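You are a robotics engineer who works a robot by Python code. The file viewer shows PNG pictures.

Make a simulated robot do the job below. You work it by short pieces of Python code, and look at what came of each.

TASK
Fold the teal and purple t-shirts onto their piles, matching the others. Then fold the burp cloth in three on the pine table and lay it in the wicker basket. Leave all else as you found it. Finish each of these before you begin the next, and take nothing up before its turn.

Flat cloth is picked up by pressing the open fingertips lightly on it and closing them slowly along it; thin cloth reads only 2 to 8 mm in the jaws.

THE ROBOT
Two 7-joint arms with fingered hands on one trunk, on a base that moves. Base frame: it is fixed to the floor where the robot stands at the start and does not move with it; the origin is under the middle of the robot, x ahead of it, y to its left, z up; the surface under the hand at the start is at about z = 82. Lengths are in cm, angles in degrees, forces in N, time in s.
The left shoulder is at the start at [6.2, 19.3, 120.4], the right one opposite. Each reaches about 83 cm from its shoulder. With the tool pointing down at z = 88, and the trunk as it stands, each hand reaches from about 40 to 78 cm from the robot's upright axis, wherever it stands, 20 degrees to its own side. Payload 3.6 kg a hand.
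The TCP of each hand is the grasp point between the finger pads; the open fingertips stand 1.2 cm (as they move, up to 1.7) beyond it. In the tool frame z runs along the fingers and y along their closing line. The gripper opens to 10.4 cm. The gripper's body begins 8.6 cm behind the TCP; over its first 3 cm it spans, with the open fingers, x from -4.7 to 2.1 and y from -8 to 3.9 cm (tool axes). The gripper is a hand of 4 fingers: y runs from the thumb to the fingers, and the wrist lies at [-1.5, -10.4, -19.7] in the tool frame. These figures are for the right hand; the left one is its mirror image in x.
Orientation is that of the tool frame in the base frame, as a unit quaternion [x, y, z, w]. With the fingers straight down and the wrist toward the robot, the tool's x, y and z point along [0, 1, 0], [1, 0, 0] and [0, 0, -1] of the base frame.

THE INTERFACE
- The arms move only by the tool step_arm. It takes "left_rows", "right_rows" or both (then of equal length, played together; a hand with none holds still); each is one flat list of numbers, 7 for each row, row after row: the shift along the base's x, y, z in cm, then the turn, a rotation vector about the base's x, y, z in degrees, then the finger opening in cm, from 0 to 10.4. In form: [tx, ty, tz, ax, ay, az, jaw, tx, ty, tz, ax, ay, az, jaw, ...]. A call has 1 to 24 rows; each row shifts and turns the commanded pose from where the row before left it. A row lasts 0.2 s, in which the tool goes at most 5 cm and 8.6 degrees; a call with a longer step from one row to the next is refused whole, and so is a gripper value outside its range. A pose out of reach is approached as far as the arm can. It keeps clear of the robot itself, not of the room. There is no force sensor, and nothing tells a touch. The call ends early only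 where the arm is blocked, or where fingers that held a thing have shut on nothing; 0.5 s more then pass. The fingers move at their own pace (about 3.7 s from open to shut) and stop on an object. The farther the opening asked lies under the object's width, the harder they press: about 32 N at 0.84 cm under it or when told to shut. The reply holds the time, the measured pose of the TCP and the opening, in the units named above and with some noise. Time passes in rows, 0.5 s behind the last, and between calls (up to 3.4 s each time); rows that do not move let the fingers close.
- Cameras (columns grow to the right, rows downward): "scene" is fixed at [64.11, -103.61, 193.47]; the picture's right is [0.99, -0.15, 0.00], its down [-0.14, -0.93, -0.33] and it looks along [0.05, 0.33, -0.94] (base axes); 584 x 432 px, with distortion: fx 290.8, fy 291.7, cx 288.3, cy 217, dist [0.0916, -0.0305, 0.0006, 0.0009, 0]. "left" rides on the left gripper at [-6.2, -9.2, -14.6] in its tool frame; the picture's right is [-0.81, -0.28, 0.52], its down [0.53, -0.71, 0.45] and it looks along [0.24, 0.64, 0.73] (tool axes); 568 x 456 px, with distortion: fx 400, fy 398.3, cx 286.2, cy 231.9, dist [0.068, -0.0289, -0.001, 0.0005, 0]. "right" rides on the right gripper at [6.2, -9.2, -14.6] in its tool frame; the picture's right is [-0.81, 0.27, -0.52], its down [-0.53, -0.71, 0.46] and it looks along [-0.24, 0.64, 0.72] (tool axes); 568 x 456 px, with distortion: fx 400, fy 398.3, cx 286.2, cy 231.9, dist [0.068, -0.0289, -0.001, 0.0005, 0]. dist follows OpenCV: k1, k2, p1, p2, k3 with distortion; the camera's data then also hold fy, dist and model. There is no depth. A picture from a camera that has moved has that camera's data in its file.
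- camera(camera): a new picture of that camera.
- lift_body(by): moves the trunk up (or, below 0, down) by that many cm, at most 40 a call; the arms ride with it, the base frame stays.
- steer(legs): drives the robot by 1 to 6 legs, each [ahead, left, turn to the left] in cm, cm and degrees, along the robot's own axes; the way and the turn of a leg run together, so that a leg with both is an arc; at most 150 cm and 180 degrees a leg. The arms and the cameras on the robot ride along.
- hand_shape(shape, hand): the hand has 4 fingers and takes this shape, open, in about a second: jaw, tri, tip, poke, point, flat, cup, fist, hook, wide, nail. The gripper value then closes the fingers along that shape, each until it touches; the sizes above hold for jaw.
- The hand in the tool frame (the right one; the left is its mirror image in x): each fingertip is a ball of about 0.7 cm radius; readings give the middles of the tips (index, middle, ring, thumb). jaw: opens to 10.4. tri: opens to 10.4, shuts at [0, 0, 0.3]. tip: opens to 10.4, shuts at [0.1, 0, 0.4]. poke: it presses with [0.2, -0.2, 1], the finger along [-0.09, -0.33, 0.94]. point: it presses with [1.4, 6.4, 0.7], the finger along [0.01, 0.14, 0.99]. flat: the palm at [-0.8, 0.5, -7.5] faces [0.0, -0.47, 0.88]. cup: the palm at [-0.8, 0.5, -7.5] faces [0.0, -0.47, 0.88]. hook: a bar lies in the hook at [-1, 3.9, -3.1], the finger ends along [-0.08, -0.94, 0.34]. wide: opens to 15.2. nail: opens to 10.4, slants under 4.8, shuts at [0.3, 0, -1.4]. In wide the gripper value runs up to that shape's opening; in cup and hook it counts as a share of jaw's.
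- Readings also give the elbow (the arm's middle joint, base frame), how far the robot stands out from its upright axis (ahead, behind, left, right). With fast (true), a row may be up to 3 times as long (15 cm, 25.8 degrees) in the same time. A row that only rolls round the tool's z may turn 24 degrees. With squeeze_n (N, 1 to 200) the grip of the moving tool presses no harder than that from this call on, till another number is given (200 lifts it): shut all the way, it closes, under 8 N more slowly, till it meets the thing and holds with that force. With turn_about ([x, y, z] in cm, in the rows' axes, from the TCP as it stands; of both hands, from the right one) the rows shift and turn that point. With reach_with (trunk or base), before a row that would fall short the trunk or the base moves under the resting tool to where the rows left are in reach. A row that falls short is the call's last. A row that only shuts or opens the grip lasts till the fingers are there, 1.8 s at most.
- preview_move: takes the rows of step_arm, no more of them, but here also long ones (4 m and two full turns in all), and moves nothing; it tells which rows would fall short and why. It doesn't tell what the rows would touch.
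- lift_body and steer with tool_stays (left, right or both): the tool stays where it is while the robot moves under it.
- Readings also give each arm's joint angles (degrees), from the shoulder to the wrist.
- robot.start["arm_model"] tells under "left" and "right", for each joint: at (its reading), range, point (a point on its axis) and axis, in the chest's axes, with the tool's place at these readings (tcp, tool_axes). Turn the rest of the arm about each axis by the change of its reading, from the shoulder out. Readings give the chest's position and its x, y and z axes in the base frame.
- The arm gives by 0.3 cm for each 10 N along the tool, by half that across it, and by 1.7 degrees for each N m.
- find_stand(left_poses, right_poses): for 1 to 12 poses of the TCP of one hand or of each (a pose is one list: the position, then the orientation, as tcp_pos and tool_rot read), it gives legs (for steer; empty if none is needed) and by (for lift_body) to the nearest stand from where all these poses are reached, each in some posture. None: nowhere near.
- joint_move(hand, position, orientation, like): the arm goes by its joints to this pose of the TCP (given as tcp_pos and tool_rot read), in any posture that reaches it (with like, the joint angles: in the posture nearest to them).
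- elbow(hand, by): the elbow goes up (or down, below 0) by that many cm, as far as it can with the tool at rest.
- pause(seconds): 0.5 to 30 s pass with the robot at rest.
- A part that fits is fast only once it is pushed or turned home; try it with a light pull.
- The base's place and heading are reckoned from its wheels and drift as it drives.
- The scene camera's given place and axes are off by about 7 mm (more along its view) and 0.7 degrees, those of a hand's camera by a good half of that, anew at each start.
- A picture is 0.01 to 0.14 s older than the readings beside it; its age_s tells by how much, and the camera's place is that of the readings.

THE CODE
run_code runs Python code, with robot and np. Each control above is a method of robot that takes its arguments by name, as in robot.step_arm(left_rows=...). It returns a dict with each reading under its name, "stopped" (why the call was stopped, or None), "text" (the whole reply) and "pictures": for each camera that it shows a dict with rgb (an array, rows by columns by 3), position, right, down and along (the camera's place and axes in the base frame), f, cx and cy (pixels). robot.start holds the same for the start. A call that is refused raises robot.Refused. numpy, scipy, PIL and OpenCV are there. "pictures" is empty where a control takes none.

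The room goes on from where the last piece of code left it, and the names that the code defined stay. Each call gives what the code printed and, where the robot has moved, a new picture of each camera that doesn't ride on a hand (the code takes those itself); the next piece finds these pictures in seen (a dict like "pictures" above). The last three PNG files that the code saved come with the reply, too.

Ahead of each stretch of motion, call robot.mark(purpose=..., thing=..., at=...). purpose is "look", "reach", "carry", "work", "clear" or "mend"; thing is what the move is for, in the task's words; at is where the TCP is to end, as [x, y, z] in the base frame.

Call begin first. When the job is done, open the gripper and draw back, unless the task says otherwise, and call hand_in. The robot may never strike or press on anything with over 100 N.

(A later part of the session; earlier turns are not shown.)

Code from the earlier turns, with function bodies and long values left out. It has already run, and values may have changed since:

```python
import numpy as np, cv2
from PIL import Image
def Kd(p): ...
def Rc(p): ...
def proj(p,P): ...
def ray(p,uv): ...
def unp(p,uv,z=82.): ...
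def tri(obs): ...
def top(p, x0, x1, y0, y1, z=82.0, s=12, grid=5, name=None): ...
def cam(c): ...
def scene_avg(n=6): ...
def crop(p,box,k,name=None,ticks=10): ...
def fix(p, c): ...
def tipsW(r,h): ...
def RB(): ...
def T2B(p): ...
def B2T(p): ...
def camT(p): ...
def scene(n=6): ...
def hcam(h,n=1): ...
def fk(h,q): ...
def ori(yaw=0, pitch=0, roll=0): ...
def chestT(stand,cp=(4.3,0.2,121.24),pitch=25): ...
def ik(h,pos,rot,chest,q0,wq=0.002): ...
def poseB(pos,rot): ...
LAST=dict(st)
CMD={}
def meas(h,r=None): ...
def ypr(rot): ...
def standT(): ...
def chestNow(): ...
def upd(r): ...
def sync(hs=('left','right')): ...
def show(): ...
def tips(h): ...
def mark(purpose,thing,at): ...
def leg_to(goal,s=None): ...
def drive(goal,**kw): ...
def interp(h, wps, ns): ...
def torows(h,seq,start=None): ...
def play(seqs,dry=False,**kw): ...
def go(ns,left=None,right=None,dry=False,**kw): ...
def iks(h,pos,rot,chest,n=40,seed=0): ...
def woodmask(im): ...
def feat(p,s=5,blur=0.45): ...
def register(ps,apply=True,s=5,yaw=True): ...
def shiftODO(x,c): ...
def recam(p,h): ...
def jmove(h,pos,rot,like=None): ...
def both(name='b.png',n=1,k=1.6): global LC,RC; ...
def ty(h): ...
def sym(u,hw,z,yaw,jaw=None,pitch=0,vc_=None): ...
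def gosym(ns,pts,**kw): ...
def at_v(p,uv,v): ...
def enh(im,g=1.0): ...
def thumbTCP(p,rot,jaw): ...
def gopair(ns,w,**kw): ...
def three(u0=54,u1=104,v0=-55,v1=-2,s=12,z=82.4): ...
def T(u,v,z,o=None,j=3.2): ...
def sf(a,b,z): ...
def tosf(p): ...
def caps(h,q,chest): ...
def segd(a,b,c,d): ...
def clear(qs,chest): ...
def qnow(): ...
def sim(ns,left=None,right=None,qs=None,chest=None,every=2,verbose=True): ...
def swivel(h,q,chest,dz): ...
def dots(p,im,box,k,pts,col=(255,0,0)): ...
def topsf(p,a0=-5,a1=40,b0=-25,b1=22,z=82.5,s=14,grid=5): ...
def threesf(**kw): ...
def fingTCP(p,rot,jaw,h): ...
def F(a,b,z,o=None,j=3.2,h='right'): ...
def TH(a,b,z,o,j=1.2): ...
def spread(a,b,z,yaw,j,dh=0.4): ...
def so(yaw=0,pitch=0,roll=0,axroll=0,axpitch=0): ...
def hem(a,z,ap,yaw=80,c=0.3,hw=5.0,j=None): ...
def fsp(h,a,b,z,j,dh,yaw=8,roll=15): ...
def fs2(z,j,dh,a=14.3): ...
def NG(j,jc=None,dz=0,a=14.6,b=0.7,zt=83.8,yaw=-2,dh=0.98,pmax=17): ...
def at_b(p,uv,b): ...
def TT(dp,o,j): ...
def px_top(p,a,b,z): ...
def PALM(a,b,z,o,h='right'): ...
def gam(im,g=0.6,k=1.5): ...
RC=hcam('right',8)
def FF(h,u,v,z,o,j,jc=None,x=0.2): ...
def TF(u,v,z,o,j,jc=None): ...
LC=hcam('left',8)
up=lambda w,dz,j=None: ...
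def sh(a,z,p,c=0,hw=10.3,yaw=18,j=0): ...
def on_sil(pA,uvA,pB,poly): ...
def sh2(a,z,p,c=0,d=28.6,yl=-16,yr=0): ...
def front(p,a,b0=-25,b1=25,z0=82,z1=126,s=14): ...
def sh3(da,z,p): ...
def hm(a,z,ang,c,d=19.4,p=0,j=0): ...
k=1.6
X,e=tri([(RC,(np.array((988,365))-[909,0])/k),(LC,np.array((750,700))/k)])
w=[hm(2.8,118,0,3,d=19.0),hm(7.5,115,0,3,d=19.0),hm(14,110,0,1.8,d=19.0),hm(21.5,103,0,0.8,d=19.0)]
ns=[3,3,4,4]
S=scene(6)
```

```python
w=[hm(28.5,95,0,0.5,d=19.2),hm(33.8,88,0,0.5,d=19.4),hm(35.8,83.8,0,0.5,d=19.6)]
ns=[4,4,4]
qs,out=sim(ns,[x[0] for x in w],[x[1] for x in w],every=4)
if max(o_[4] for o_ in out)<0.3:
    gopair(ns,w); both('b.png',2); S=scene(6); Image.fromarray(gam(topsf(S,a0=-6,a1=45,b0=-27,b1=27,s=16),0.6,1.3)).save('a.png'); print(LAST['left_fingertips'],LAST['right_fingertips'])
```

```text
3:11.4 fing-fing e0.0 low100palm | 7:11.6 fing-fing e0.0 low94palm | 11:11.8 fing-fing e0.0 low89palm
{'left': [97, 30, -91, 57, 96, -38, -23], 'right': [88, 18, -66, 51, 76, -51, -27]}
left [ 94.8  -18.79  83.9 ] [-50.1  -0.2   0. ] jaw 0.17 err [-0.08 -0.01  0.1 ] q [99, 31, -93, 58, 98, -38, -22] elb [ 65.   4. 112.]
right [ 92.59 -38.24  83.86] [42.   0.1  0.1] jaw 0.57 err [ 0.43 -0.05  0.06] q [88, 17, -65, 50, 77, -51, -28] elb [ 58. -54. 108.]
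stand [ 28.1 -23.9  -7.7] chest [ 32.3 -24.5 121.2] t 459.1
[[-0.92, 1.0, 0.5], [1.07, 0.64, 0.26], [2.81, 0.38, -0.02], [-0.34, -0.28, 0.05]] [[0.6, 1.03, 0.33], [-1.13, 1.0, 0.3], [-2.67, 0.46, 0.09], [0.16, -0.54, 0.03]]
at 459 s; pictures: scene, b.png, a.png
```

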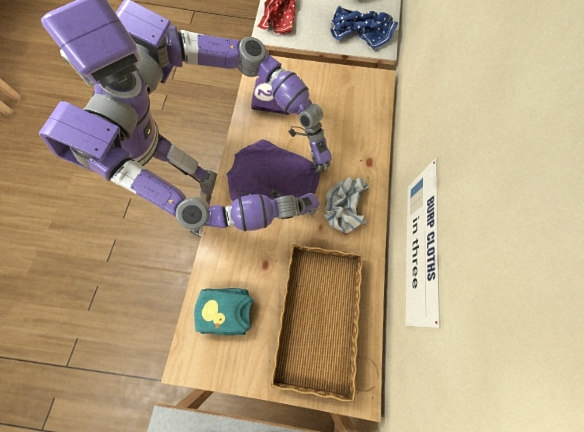

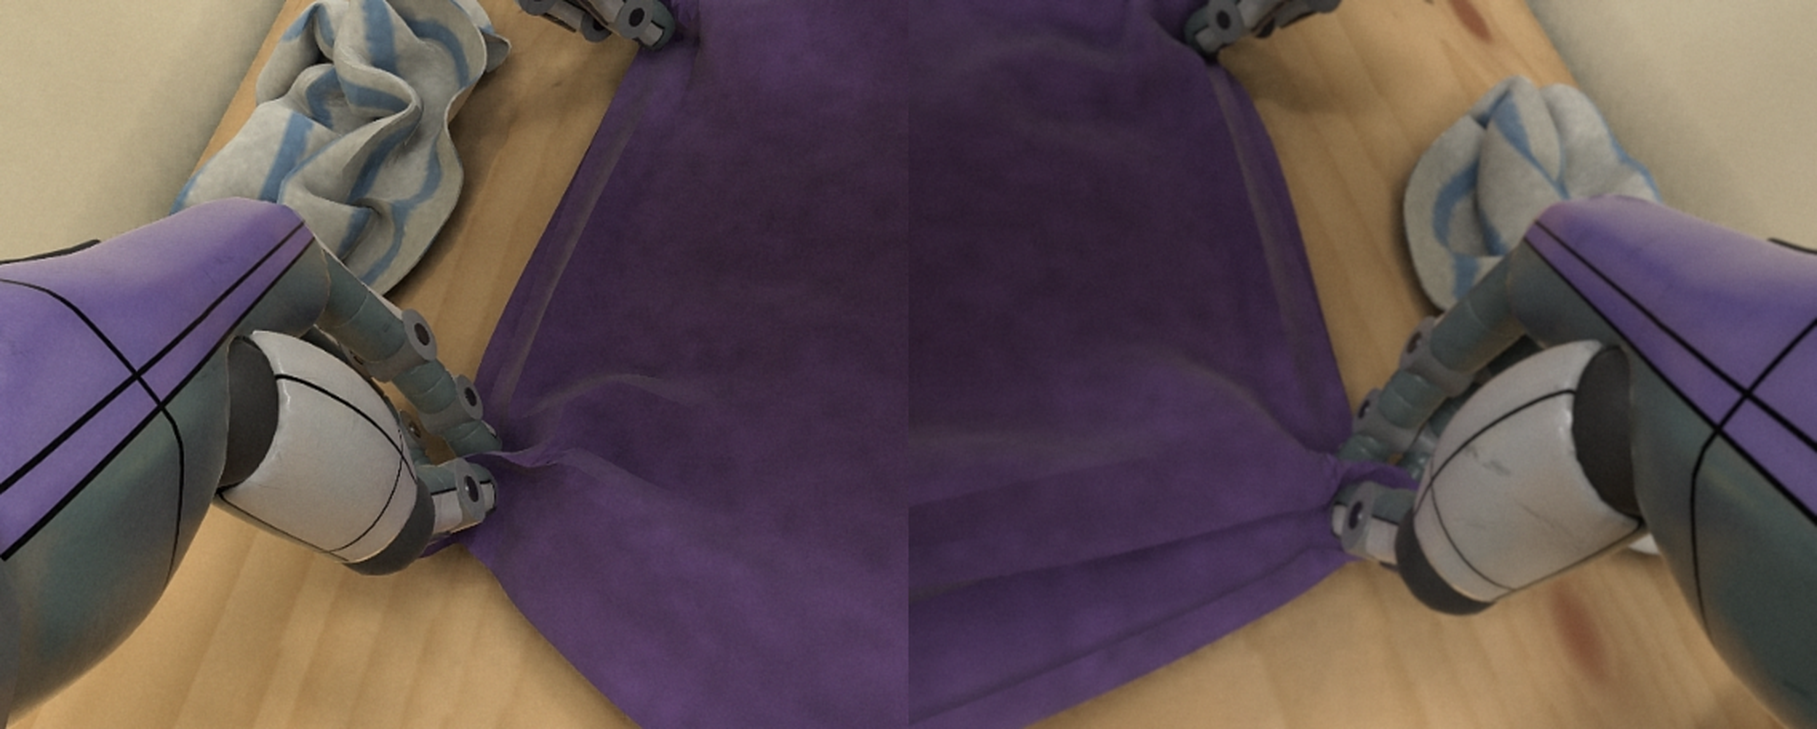

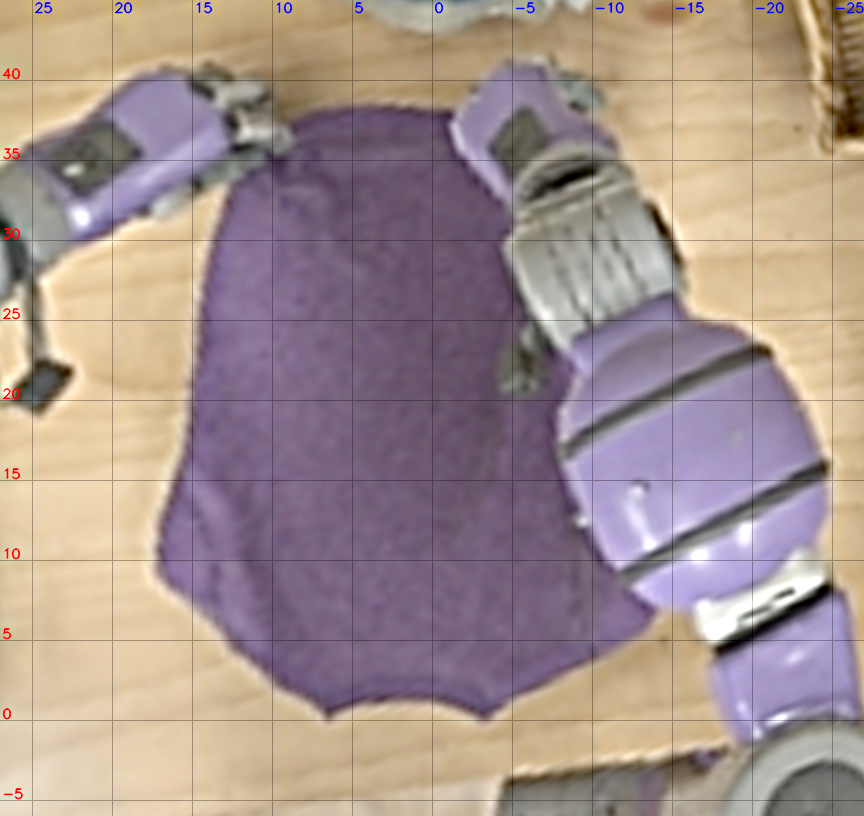

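```python
mark('clear','purple t-shirt',sf(16,22,99))
w=[hm(35.8,83.2,0,0.5,d=19.8),hm(35.6,83.15,0,0.5,d=23.0,j=3.6),hm(35.6,83.15,0,0.5,d=23.0,j=3.6),hm(35.3,87,0,0.5,d=24,j=3.8)]
ns=[2,8,2,3]
Lw=[x[0] for x in w]+[(sf(19,20,99),so(-35,0,0),4.0)]; Rw=[x[1] for x in w]+[(sf(19,-20,99),so(35,0,0),4.0)]; ns+=[8]
qs,out=sim(ns,Lw,Rw,every=4)
if max(o_[4] for o_ in out)<0.3:
    go(ns,Lw,Rw); both('b.png',3); S=scene(6); Image.fromarray(np.hstack([gam(topsf(p,a0=-6,a1=42,b0=-24,b1=24,s=13),0.6,1.3) for p in (S,LC,RC)])).save('a.png')
```

```text
2:12.2 fing-fing e0.0 low89palm | 6:14.3 fing-fing e0.0 low89palm | 10:15.2 fing-fing e0.0 low89palm | 14:16.2 fing-fing e0.0 low92palm | 18:22.0 fing-fing e0.0 low98palm | 22:27.5 upper-upper e0.0 low104palm
{'left': [114, 73, -91, 115, 83, -51, 9], 'right': [86, 60, -58, 120, 67, -68, 22]}
left [79.5  -6.85 99.12] [-42.8   0.1   0.1] jaw 3.96 err [-0.1  -0.01  0.12] q [118, 73, -96, 116, 83, -50, 10] elb [ 52.  22. 121.]
right [ 74.42 -46.58  99.08] [26.9  0.1  0.1] jaw 4.0 err [ 0.39 -0.13  0.08] q [89, 60, -61, 119, 68, -66, 22] elb [ 44. -72. 114.]
stand [ 28.1 -23.9  -7.7] chest [ 32.3 -24.5 121.2] t 464.2
at 464 s; pictures: scene, b.png, a.png
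```

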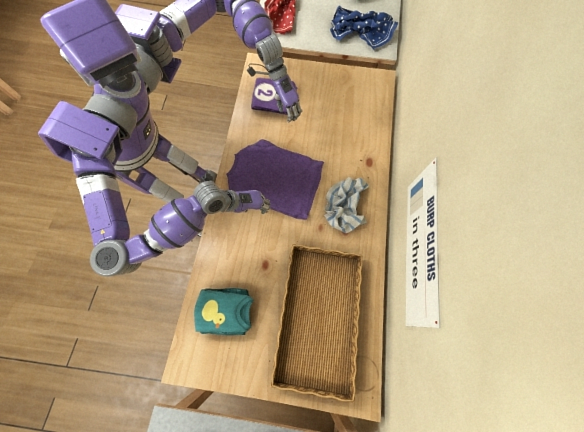

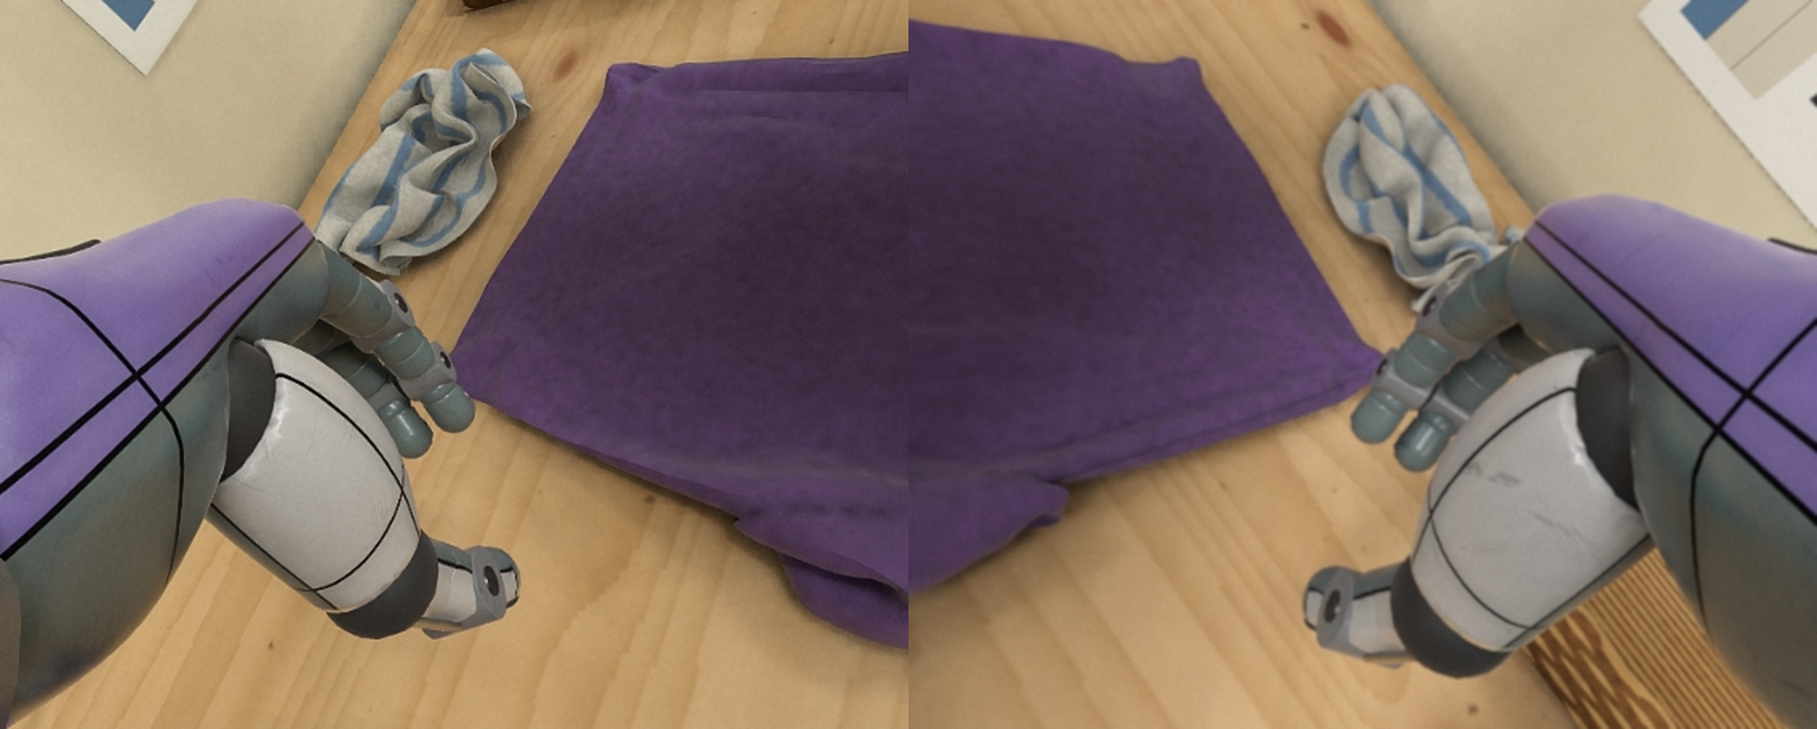

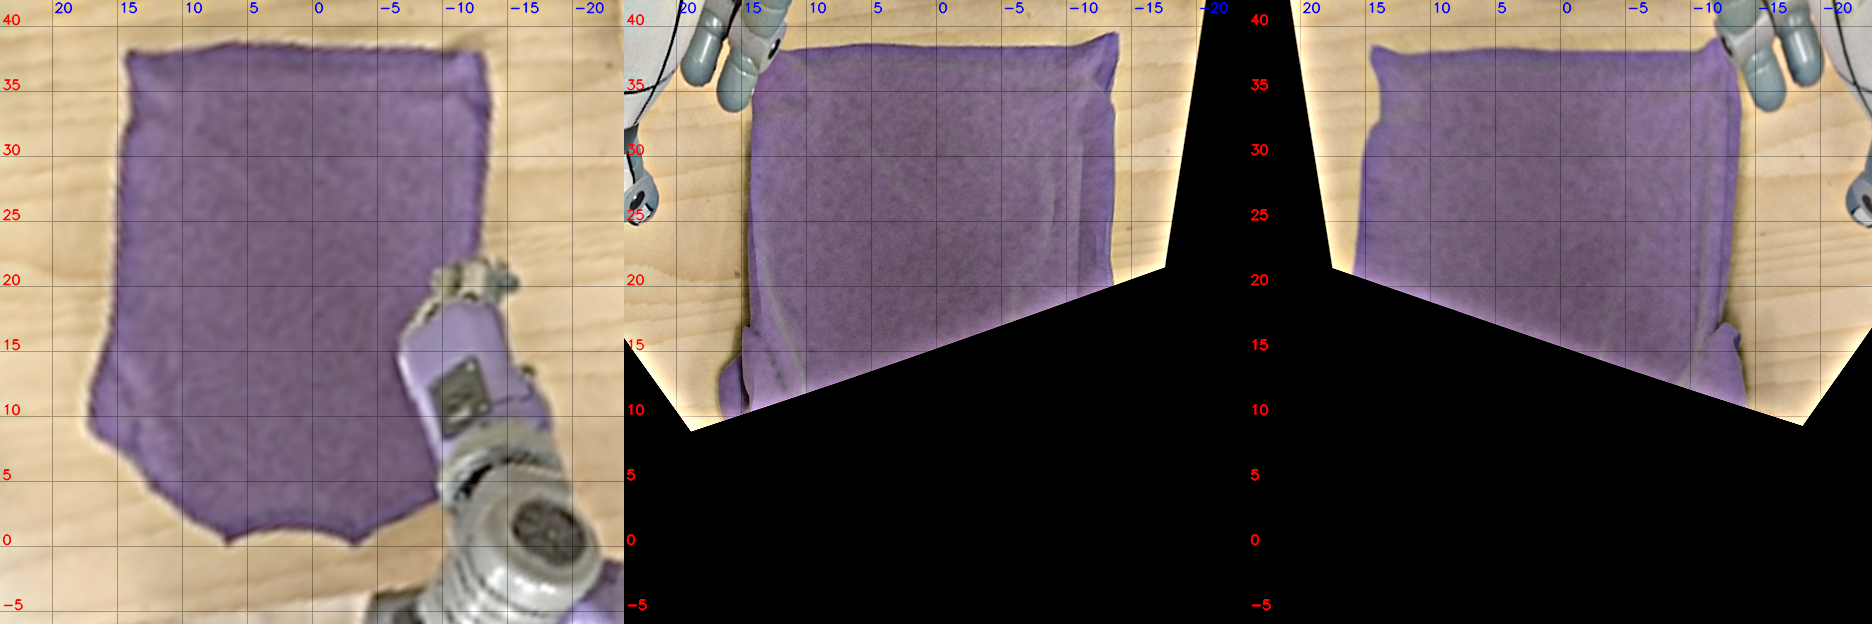

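```python
Lw=[(sf(8,19,90),so(-58,0,0),4.0)]; Rw=[(sf(8,-17,90),so(58,0,0),4.0)]; ns=[7]
qs,out=sim(ns,Lw,Rw,every=3)
if max(o_[4] for o_ in out)<0.3:
    mark('reach','purple t-shirt',sf(9,14,83.3))
    go(ns,Lw,Rw); both('b.png',4); S=scene(6); Image.fromarray(np.hstack([gam(topsf(p,a0=-4,a1=42,b0=-22,b1=24,s=13),0.6,1.3) for p in (S,LC,RC)])).save('a.png')
    Image.fromarray(gam(np.array(Image.open('b.png')),0.65,1.2)).save('b.png')
```

```text
0:27.5 upper-upper e0.0 low103palm | 3:27.5 upper-upper e0.0 low99palm | 6:27.2 fing-fing e0.0 low96palm
{'left': [107, 84, -104, 126, 89, -38, -21], 'right': [75, 68, -69, 133, 64, -51, 7]}
left [68.54 -6.29 90.02] [-65.9   0.    0.2] jaw 3.96 err [-0.02  0.01  0.02] q [104, 84, -101, 127, 88, -38, -21] elb [ 47.  24. 119.]
right [ 64.03 -42.07  90.09] [50.2  0.2 -0.4] jaw 4.0 err [ 0.47 -0.12  0.09] q [75, 67, -69, 132, 65, -51, 6] elb [ 40. -73. 112.]
stand [ 28.1 -23.9  -7.7] chest [ 32.3 -24.5 121.3] t 466.3
at 466 s; pictures: scene, a.png, b.png
```

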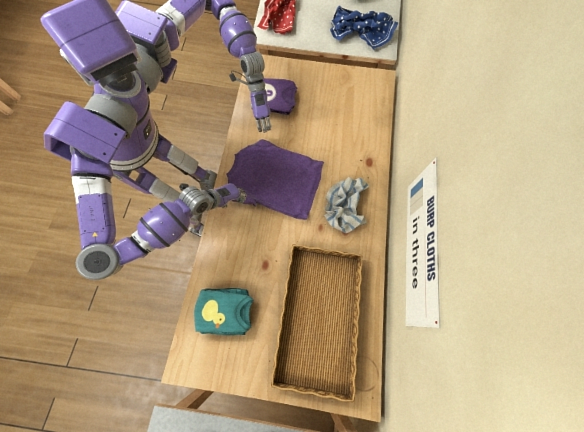

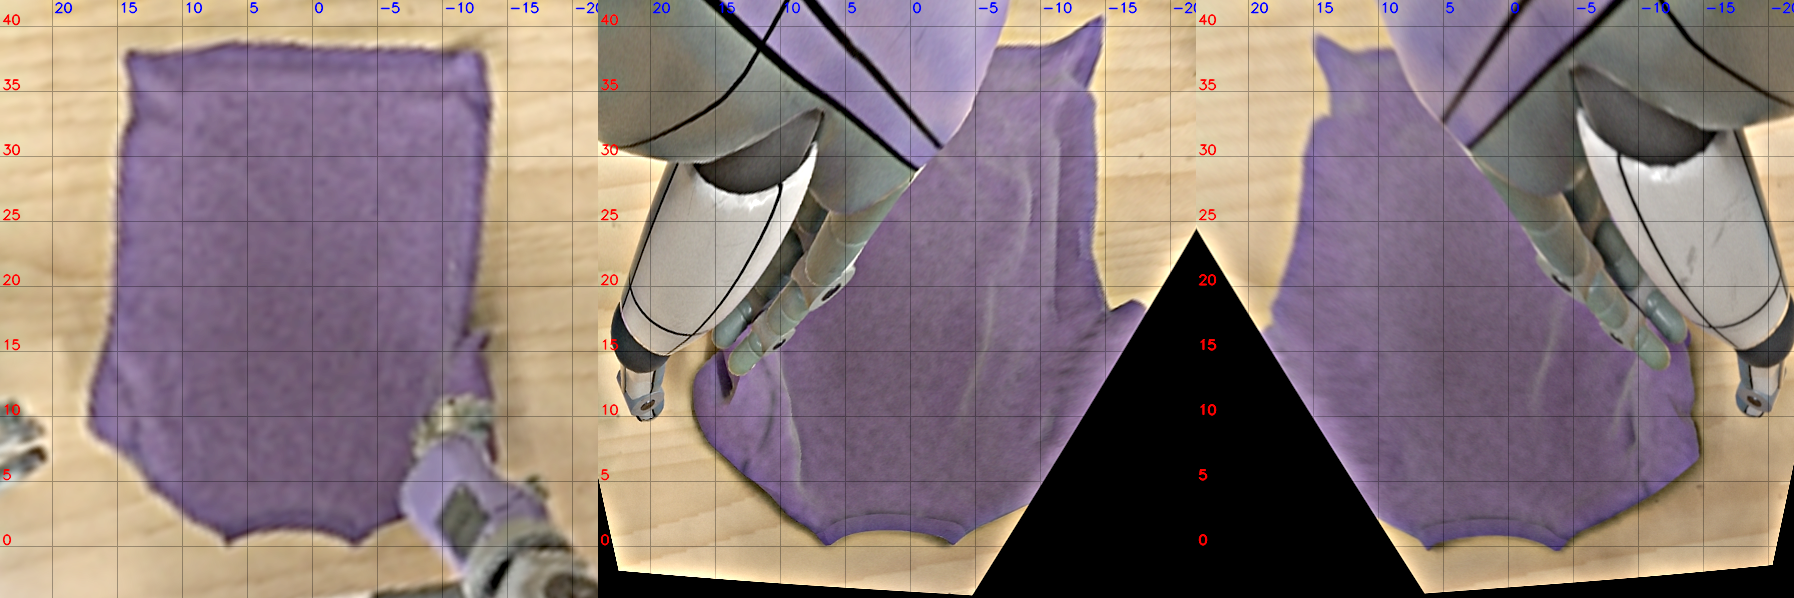

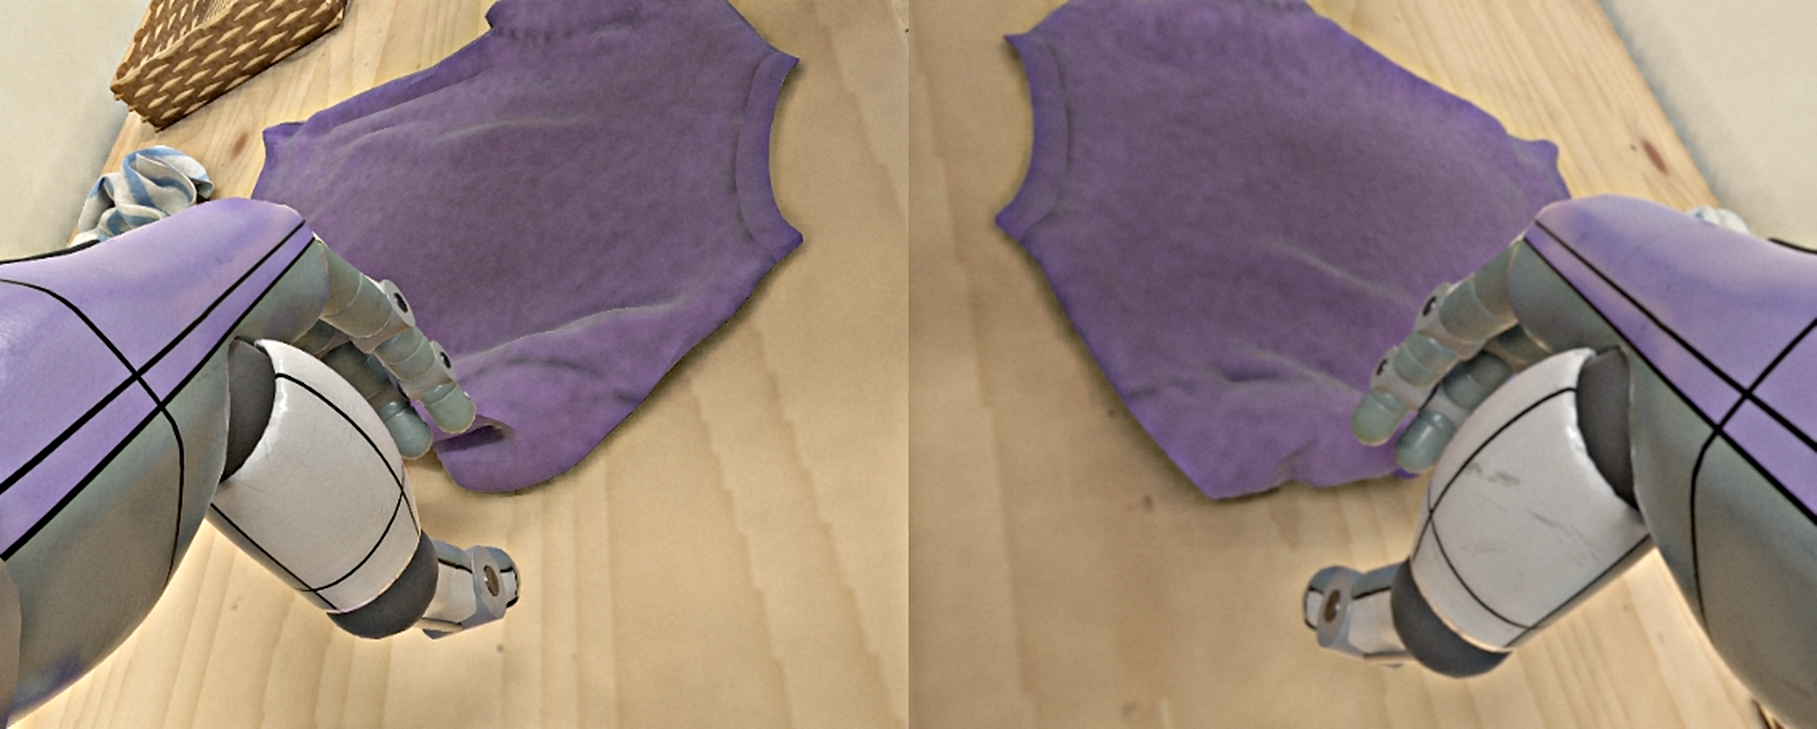

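```python
SF=dict(o=sf(0,1.4,0)[:2],h=-9.2)
Image.fromarray(np.hstack([gam(topsf(p,a0=-3,a1=22,b0=b0,b1=b0+22,s=28,grid=2,z=83),0.6,1.3) for p,b0 in ((LC,-2),(RC,-20))])).save('a.png')
for st_dx in (0,):
  for rl,yl,pl_ in ((20,-3,26),(40,-5,15),(55,-5,10)):
    print('roll',rl)
    Lw=[(sf(9.5,13,83.1),so(-10),3.4),(sf(9.5,11.8,86),so(-8,4,0,rl*.2),0),(sf(9.5,7.5,87),so(yl,pl_*.7,0,rl*.6),0),(sf(9.5,2.5,85.6),so(yl,pl_,0,rl),0)]
    Rw=[(sf(32,11.7,83.1),so(8,0,0,4),3.4),(sf(32.2,10.8,85.3),so(5,0,0,12),0),(sf(32.5,7.7,86.3),so(2,0,0,32),0),(sf(32.5,3.2,85.5),so(1,0,0,60),0)]
    qs,out=sim([12,4,4,4],Lw,Rw,every=4)
```

```text
roll 20
3:15.0 fing-fing e0.0 low91palm | 7:5.8 fing-cam e0.0 low89palm | 11:7.3 fing-cam e0.0 low88palm | 15:7.7 fing-cam e0.0 low90palm | 19:10.0 fing-cam e0.0 low90palm | 23:11.9 fing-cam e0.0 low85palm
{'left': [72, 34, -102, 132, -23, -106, 76], 'right': [65, 15, -51, 67, 68, -22, 38]}
roll 40
3:15.0 fing-fing e0.0 low91palm | 7:5.8 fing-cam e0.0 low89palm | 11:7.3 fing-cam e0.0 low88palm | 15:7.8 fing-cam e0.0 low90palm | 19:9.1 fing-fore2 e0.0 low90palm | 23:9.8 fing-cam e0.0 low85palm
{'left': [54, 21, -79, 124, -28, -115, 38], 'right': [65, 15, -51, 67, 68, -22, 38]}
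roll 55
3:15.0 fing-fing e0.0 low91palm | 7:5.8 fing-cam e0.0 low89palm | 11:7.3 fing-cam e0.0 low88palm | 15:7.9 fing-cam e0.0 low90palm | 19:8.3 fing-fore2 e0.0 low90palm | 23:7.4 fore2-fore e0.0 low85palm
{'left': [110, -4, -133, 112, 47, -115, 97], 'right': [65, 15, -51, 67, 68, -22, 38]}
at 466 s; pictures: a.png
```

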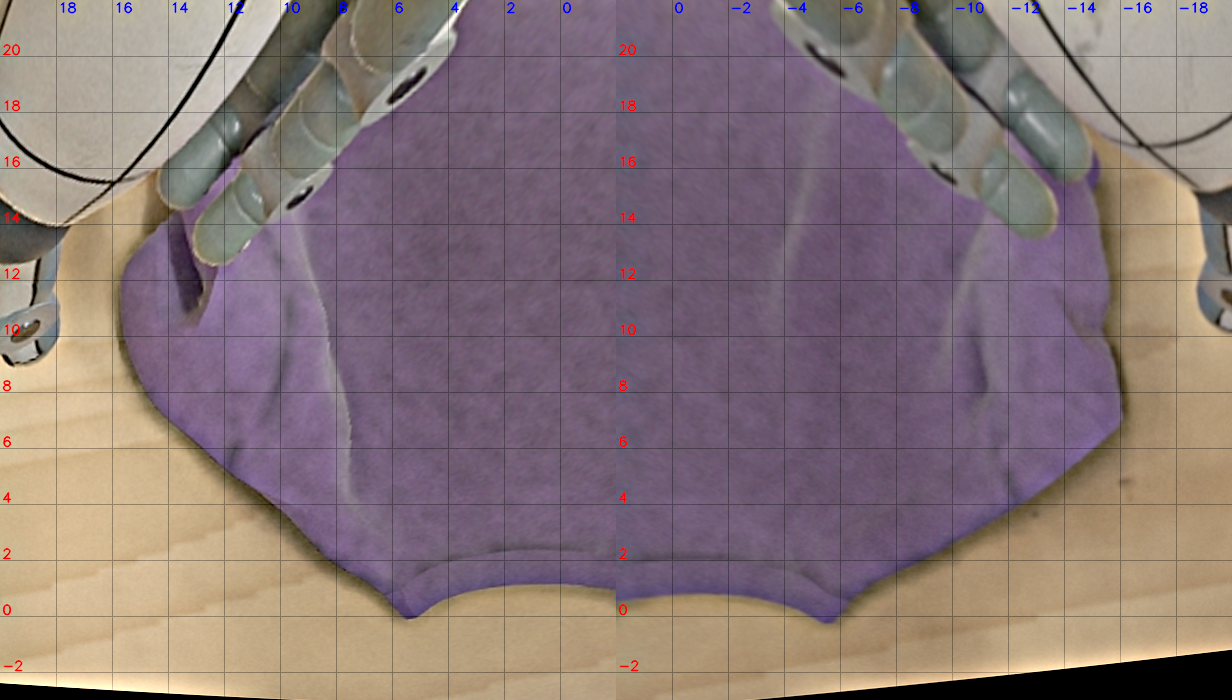

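```python
pl=(sf(10.2,12.9,83.2),so(-25),3.4); pr=(sf(30.5,11.4,83.05),so(6,0,0,3),3.4)
Lw=[(sf(9,15.5,88.5),so(-42),3.6),up(pl,3.5),up(pl,1.8)]
Rw=[(sf(23,-4,90),so(28),3.6),up(pr,3.5),up(pr,1.5)]
ns=[6,6,2]
qs,out=sim(ns,Lw,Rw,every=3)
if max(o_[4] for o_ in out)<0.3 and min(o_[1] for o_ in out)>1:
    mark('reach','purple t-shirt',pl[0])
    go(ns,Lw,Rw); both('b.png',3); S=scene(6); Image.fromarray(np.hstack([gam(topsf(p,a0=-2,a1=42,b0=-10,b1=22,s=16,z=82.7,grid=2),0.6,1.3) for p in (S,LC,RC)])).save('a.png')
    Image.fromarray(gam(np.array(Image.open('b.png')),0.65,1.2)).save('b.png')
    for h_ in CMD: print([tosf(t) for t in tips(h_)])
```

```text
1:23.1 fing-fing e0.0 low95palm | 4:17.8 fing-cam e0.0 low94palm | 7:8.1 fing-cam e0.0 low94palm | 10:5.5 fing-cam e0.0 low93palm | 13:5.8 fing-cam e0.0 low90palm
{'left': [89, 70, -97, 131, 31, -47, 55], 'right': [86, -11, -73, 50, 24, -65, 62]}
left [ 70.28 -11.52  85.04] [-34.2  -0.    0. ] jaw 3.5 err [-0.05 -0.01  0.04] q [95, 70, -103, 131, 30, -46, 58] elb [ 53.  21. 115.]
right [ 90.53 -16.31  84.6 ] [-3.2  0.5  2.9] jaw 3.26 err [ 0.41 -0.07  0.05] q [91, -11, -81, 49, 31, -62, 66] elb [ 60. -39. 108.]
stand [ 28.1 -23.9  -7.7] chest [ 32.3 -24.5 121.3] t 469.6
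[array([12.1, 11.3]), array([12.8, 12.8]), array([13.5, 14.3]), array([ 7.9, 13.9])]
[array([33.2, 12.3]), array([33.5, 10.6]), array([33.6,  9. ]), array([28.4, 11.2])]
at 470 s; pictures: scene, a.png, b.png
```

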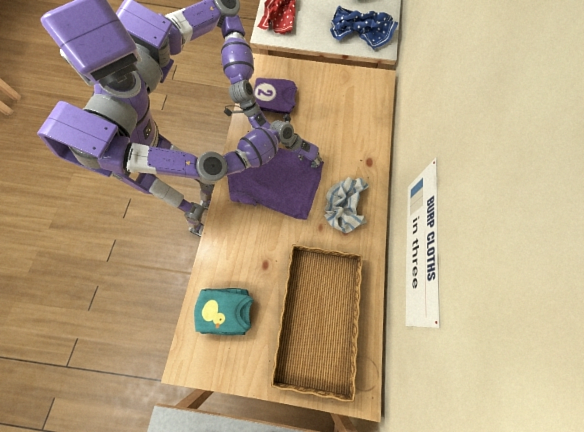

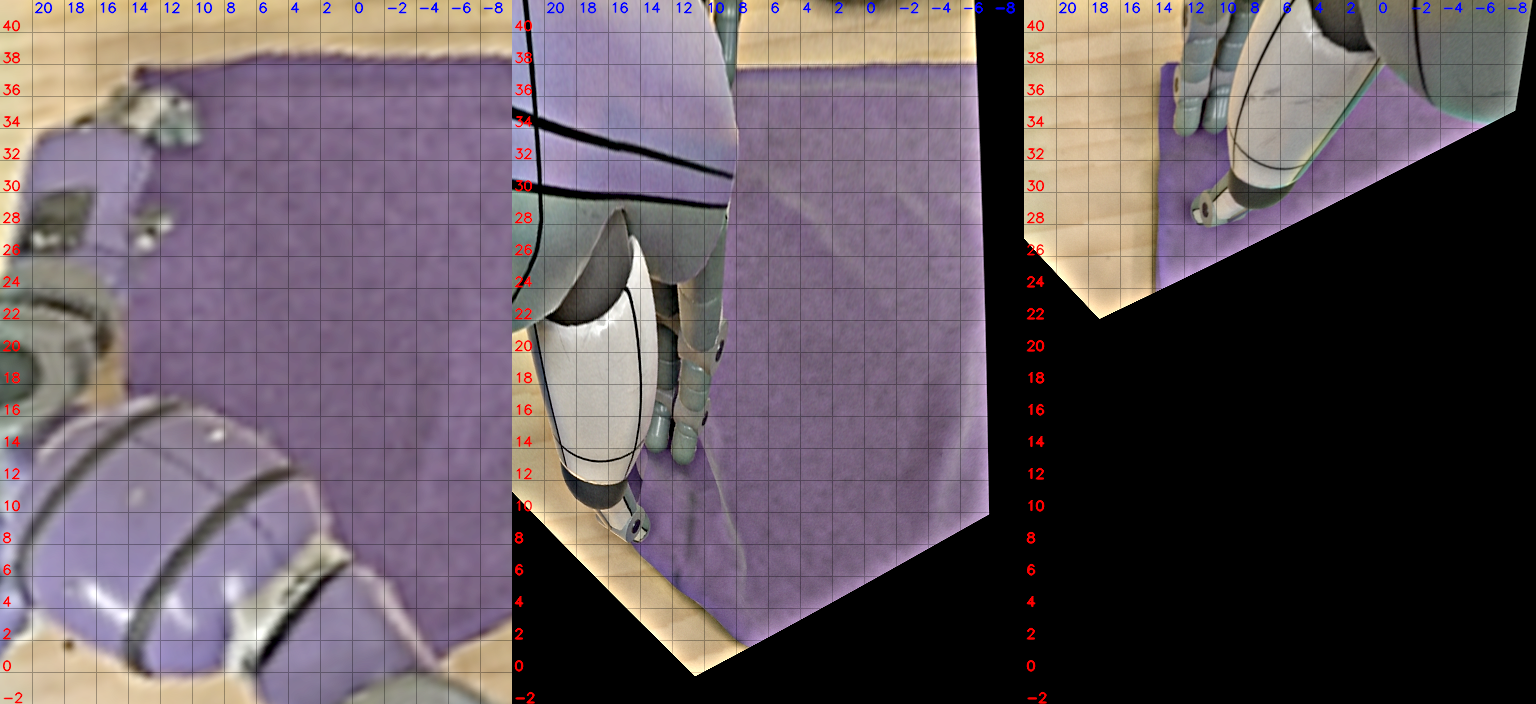

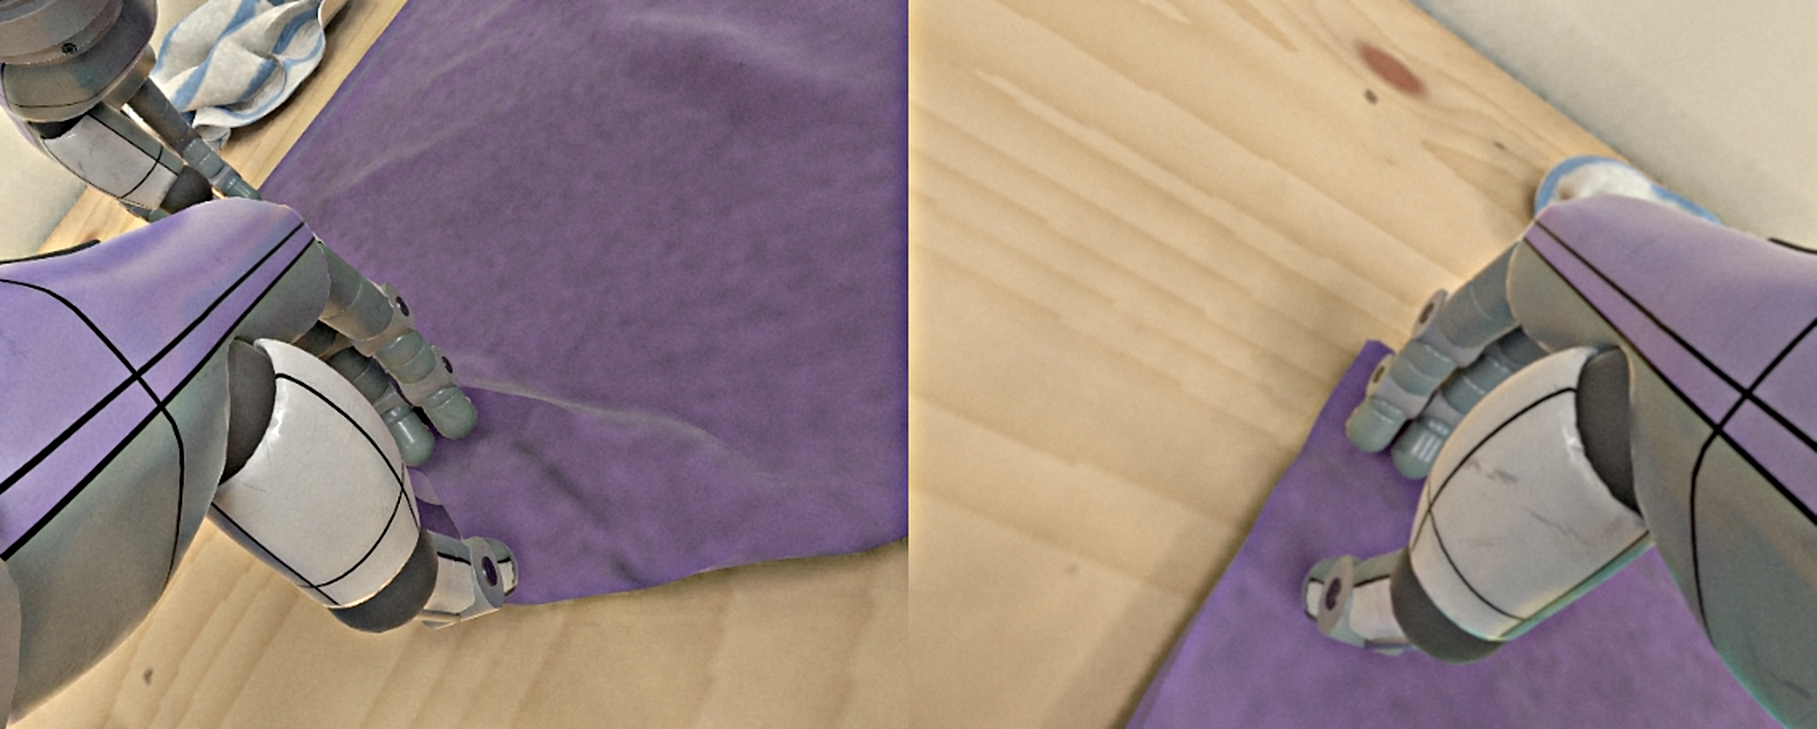

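```python
sync()
pl=(sf(10.6,12.7,83.25),so(-25),3.4); pr=(sf(30.9,12.0,83.05),so(6,0,0,3),3.4)
go([3,9,3],left=[pl,(pl[0]+[0,0,.05],None,0),(None,)],right=[pr,(pr[0]+[0,0,.05],None,0),(None,)],squeeze_n=20)
print(LAST['left_fingertips'],LAST['right_fingertips'])
Lw=[(sf(10.4,11.9,86.2),so(-22,8,0,3),0)]; Rw=[(sf(31.1,11.3,85.3),so(5,0,0,12),0)]
mark('work','purple t-shirt',sf(10,2,85.6))
go([4],Lw,Rw); both('b.png',3); Image.fromarray(gam(np.array(Image.open('b.png')),0.65,1.2)).save('b.png')
print(LAST['left_fingertips'],LAST['right_fingertips'])
```

```text
left [ 70.83 -11.9   83.63] [-34.3   0.4   0.2] jaw 0.77 err [ 0.14 -0.12  0.33] q [92, 68, -103, 128, 28, -45, 59] elb [ 53.  20. 114.]
right [ 90.62 -15.75  83.31] [-3.2  0.4  3. ] jaw 0.34 err [ 0.   -0.04  0.21] q [92, -13, -86, 44, 34, -58, 66] elb [ 60. -38. 109.]
stand [ 28.1 -23.9  -7.7] chest [ 32.2 -24.5 121.3] t 473.6
[[-0.53, 1.24, 0.42], [1.12, 0.89, 0.31], [2.68, 0.66, -0.03], [-0.13, -0.43, 0.13]] [[0.68, 1.06, 0.38], [-1.09, 0.59, 0.22], [-2.67, 0.48, 0.05], [0.17, -0.33, 0.1]]
left [ 70.41 -12.58  86.17] [-31.6   6.8   2.8] jaw 0.65 err [ 0.04 -0.05 -0.03] q [89, 70, -100, 136, 15, -52, 68] elb [ 52.  21. 114.]
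right [ 90.7  -16.46  85.31] [-4.3  0.9 11.7] jaw 0.27 err [ 0.   -0.03  0.01] q [92, -4, -84, 57, 35, -57, 73] elb [ 60. -42. 108.]
stand [ 28.1 -23.9  -7.7] chest [ 32.3 -24.5 121.2] t 475.6
[[-0.53, 1.24, 0.42], [1.14, 0.81, 0.27], [2.66, 0.54, 0.02], [-0.07, -0.54, -0.03]] [[0.39, 1.11, 0.33], [-1.09, 0.59, 0.22], [-2.7, 0.26, 0.04], [0.03, -0.28, 0.1]]
at 476 s; pictures: scene, b.png
```

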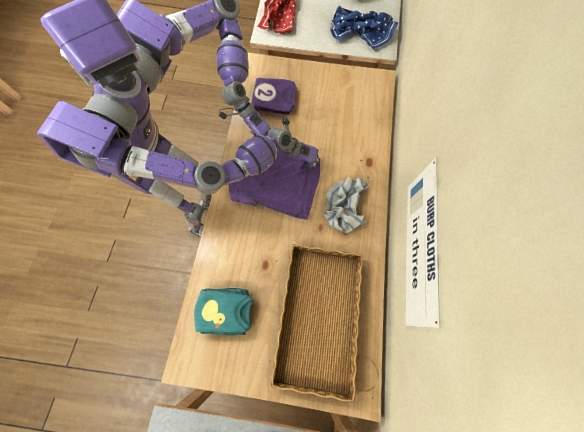

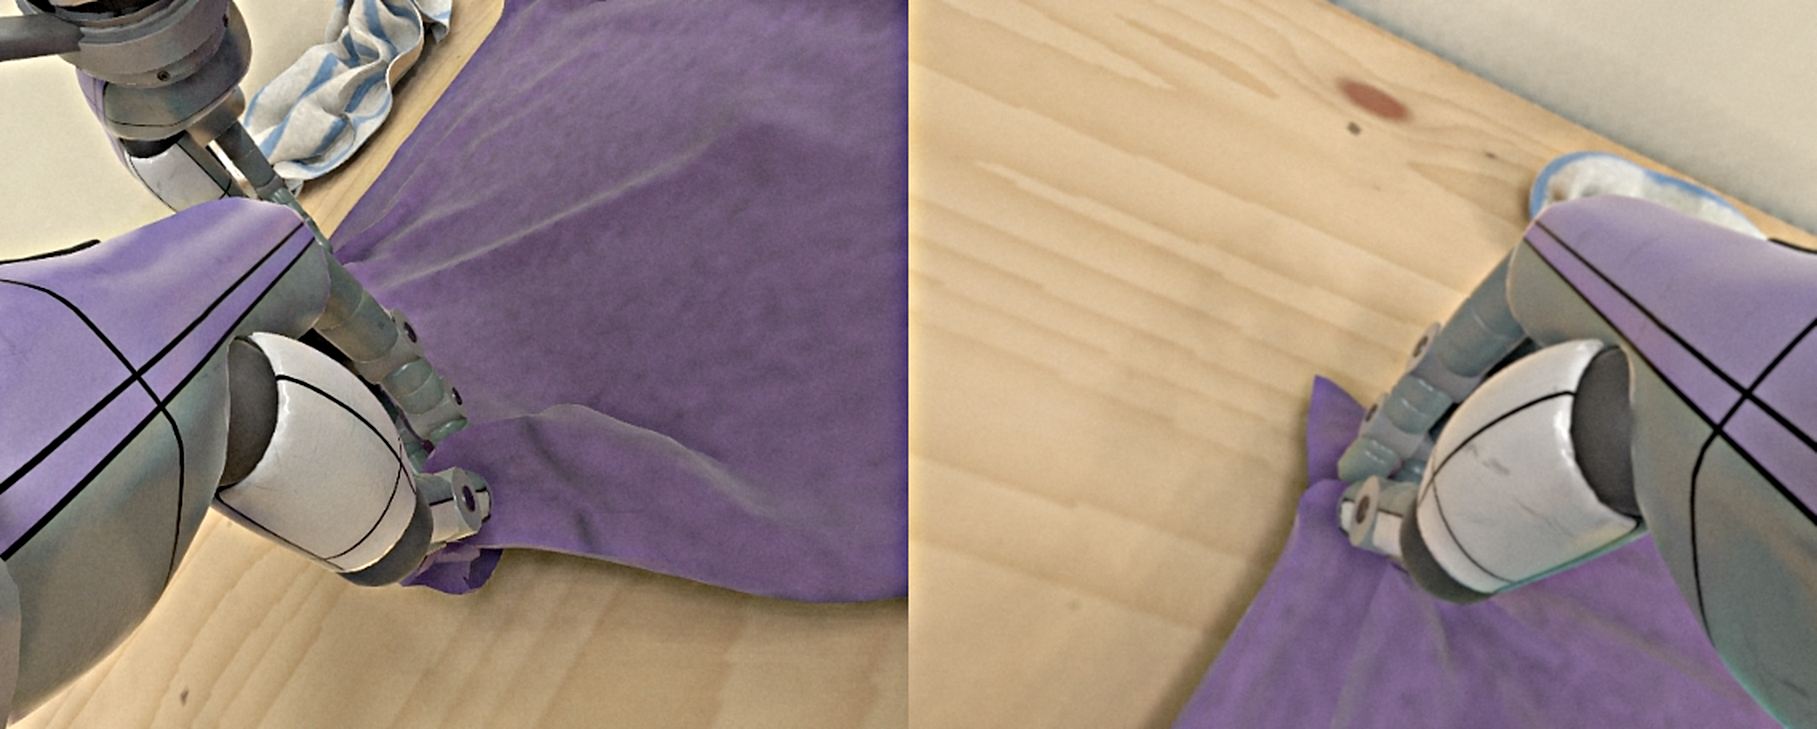

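```python
S=scene(6); Image.fromarray(np.hstack([gam(topsf(p,a0=-2,a1=42,b0=-18,b1=20,s=16,z=82.7,grid=2),0.6,1.3) for p in (S,LC,RC)])).save('a.png')
Lw=[(sf(10.2,8.0,87.2),so(-12,20,0,10),0),(sf(10,3.5,86.2),so(-3,28,0,18),0)]
Rw=[(sf(31.3,8.2,86.3),so(2,0,0,32),0),(sf(31.4,4.4,85.7),so(1,0,0,52),0)]
qs,out=sim([5,5],Lw,Rw,every=3)
```

```text
0:6.8 fing-cam e0.0 low90palm | 3:8.0 fing-cam e0.0 low90palm | 6:9.2 fing-cam e0.0 low89palm | 9:10.3 fing-cam e0.0 low86palm
{'left': [73, 38, -103, 134, -25, -103, 79], 'right': [78, 20, -74, 73, 43, -20, 79]}
at 476 s; pictures: a.png
```

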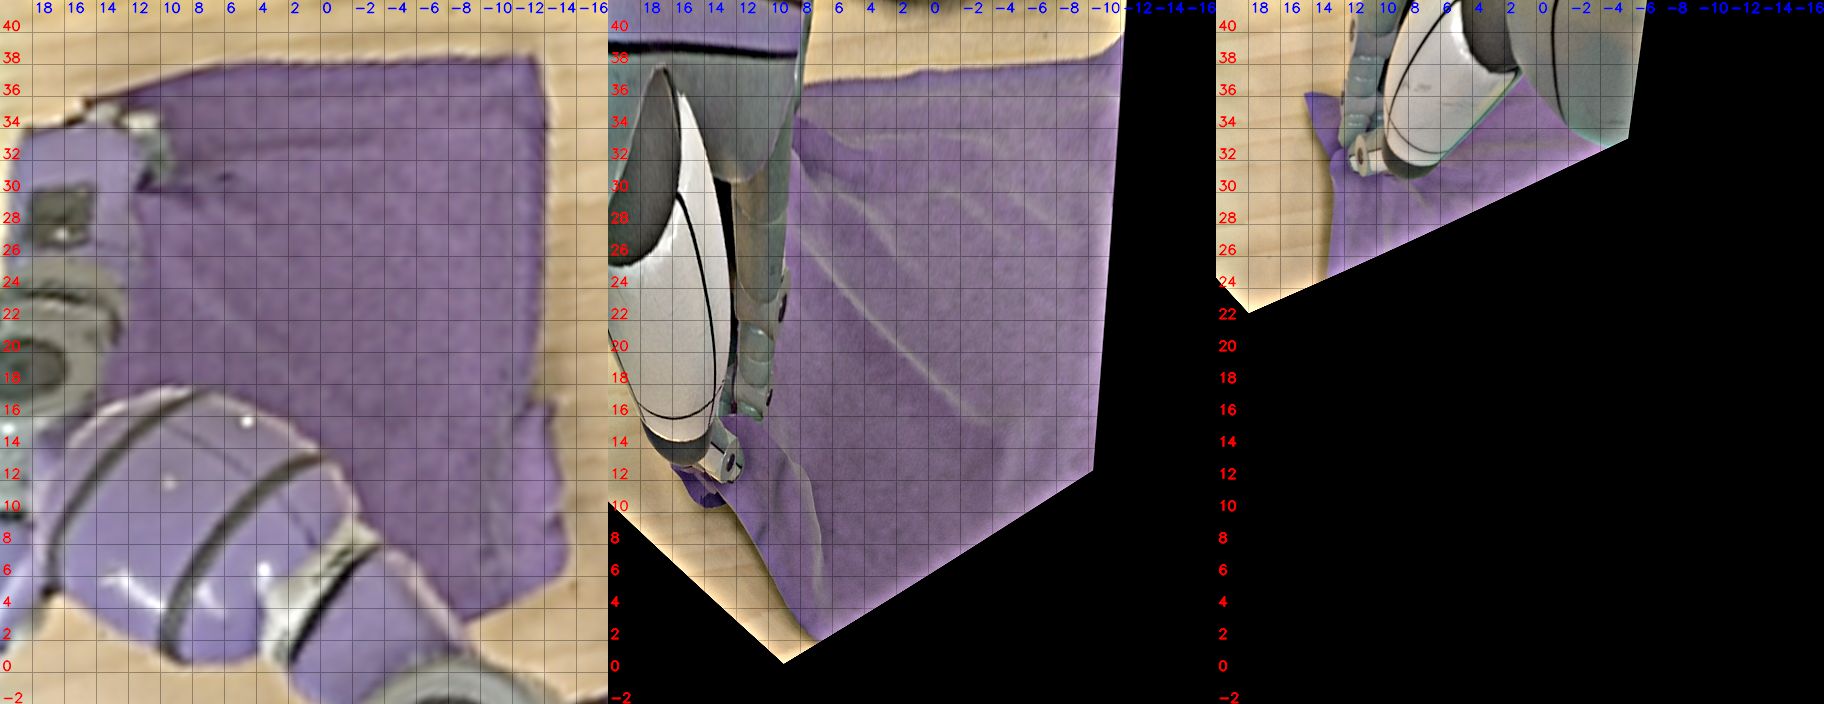

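```python
go([5,5],Lw,Rw); both('b.png',3); Image.fromarray(gam(np.array(Image.open('b.png')),0.65,1.2)).save('b.png')
S=scene(6); Image.fromarray(np.hstack([gam(topsf(p,a0=-2,a1=42,b0=-18,b1=20,s=16,z=82.9,grid=2),0.6,1.3) for p in (S,LC,RC)])).save('a.png')
```

```text
left [ 68.66 -20.79  86.07] [-21.2  25.7  19.9] jaw 0.59 err [ 0.03 -0.04 -0.13] q [74, 37, -104, 134, -25, -103, 80] elb [ 58.   8. 102.]
right [ 89.92 -23.29  85.71] [-8.7  0.7 52. ] jaw 0.25 err [0.02 0.   0.01] q [77, 20, -74, 73, 43, -21, 79] elb [ 55. -55. 103.]
stand [ 28.1 -23.9  -7.7] chest [ 32.3 -24.5 121.3] t 478.2
at 478 s; pictures: scene, b.png, a.png
```

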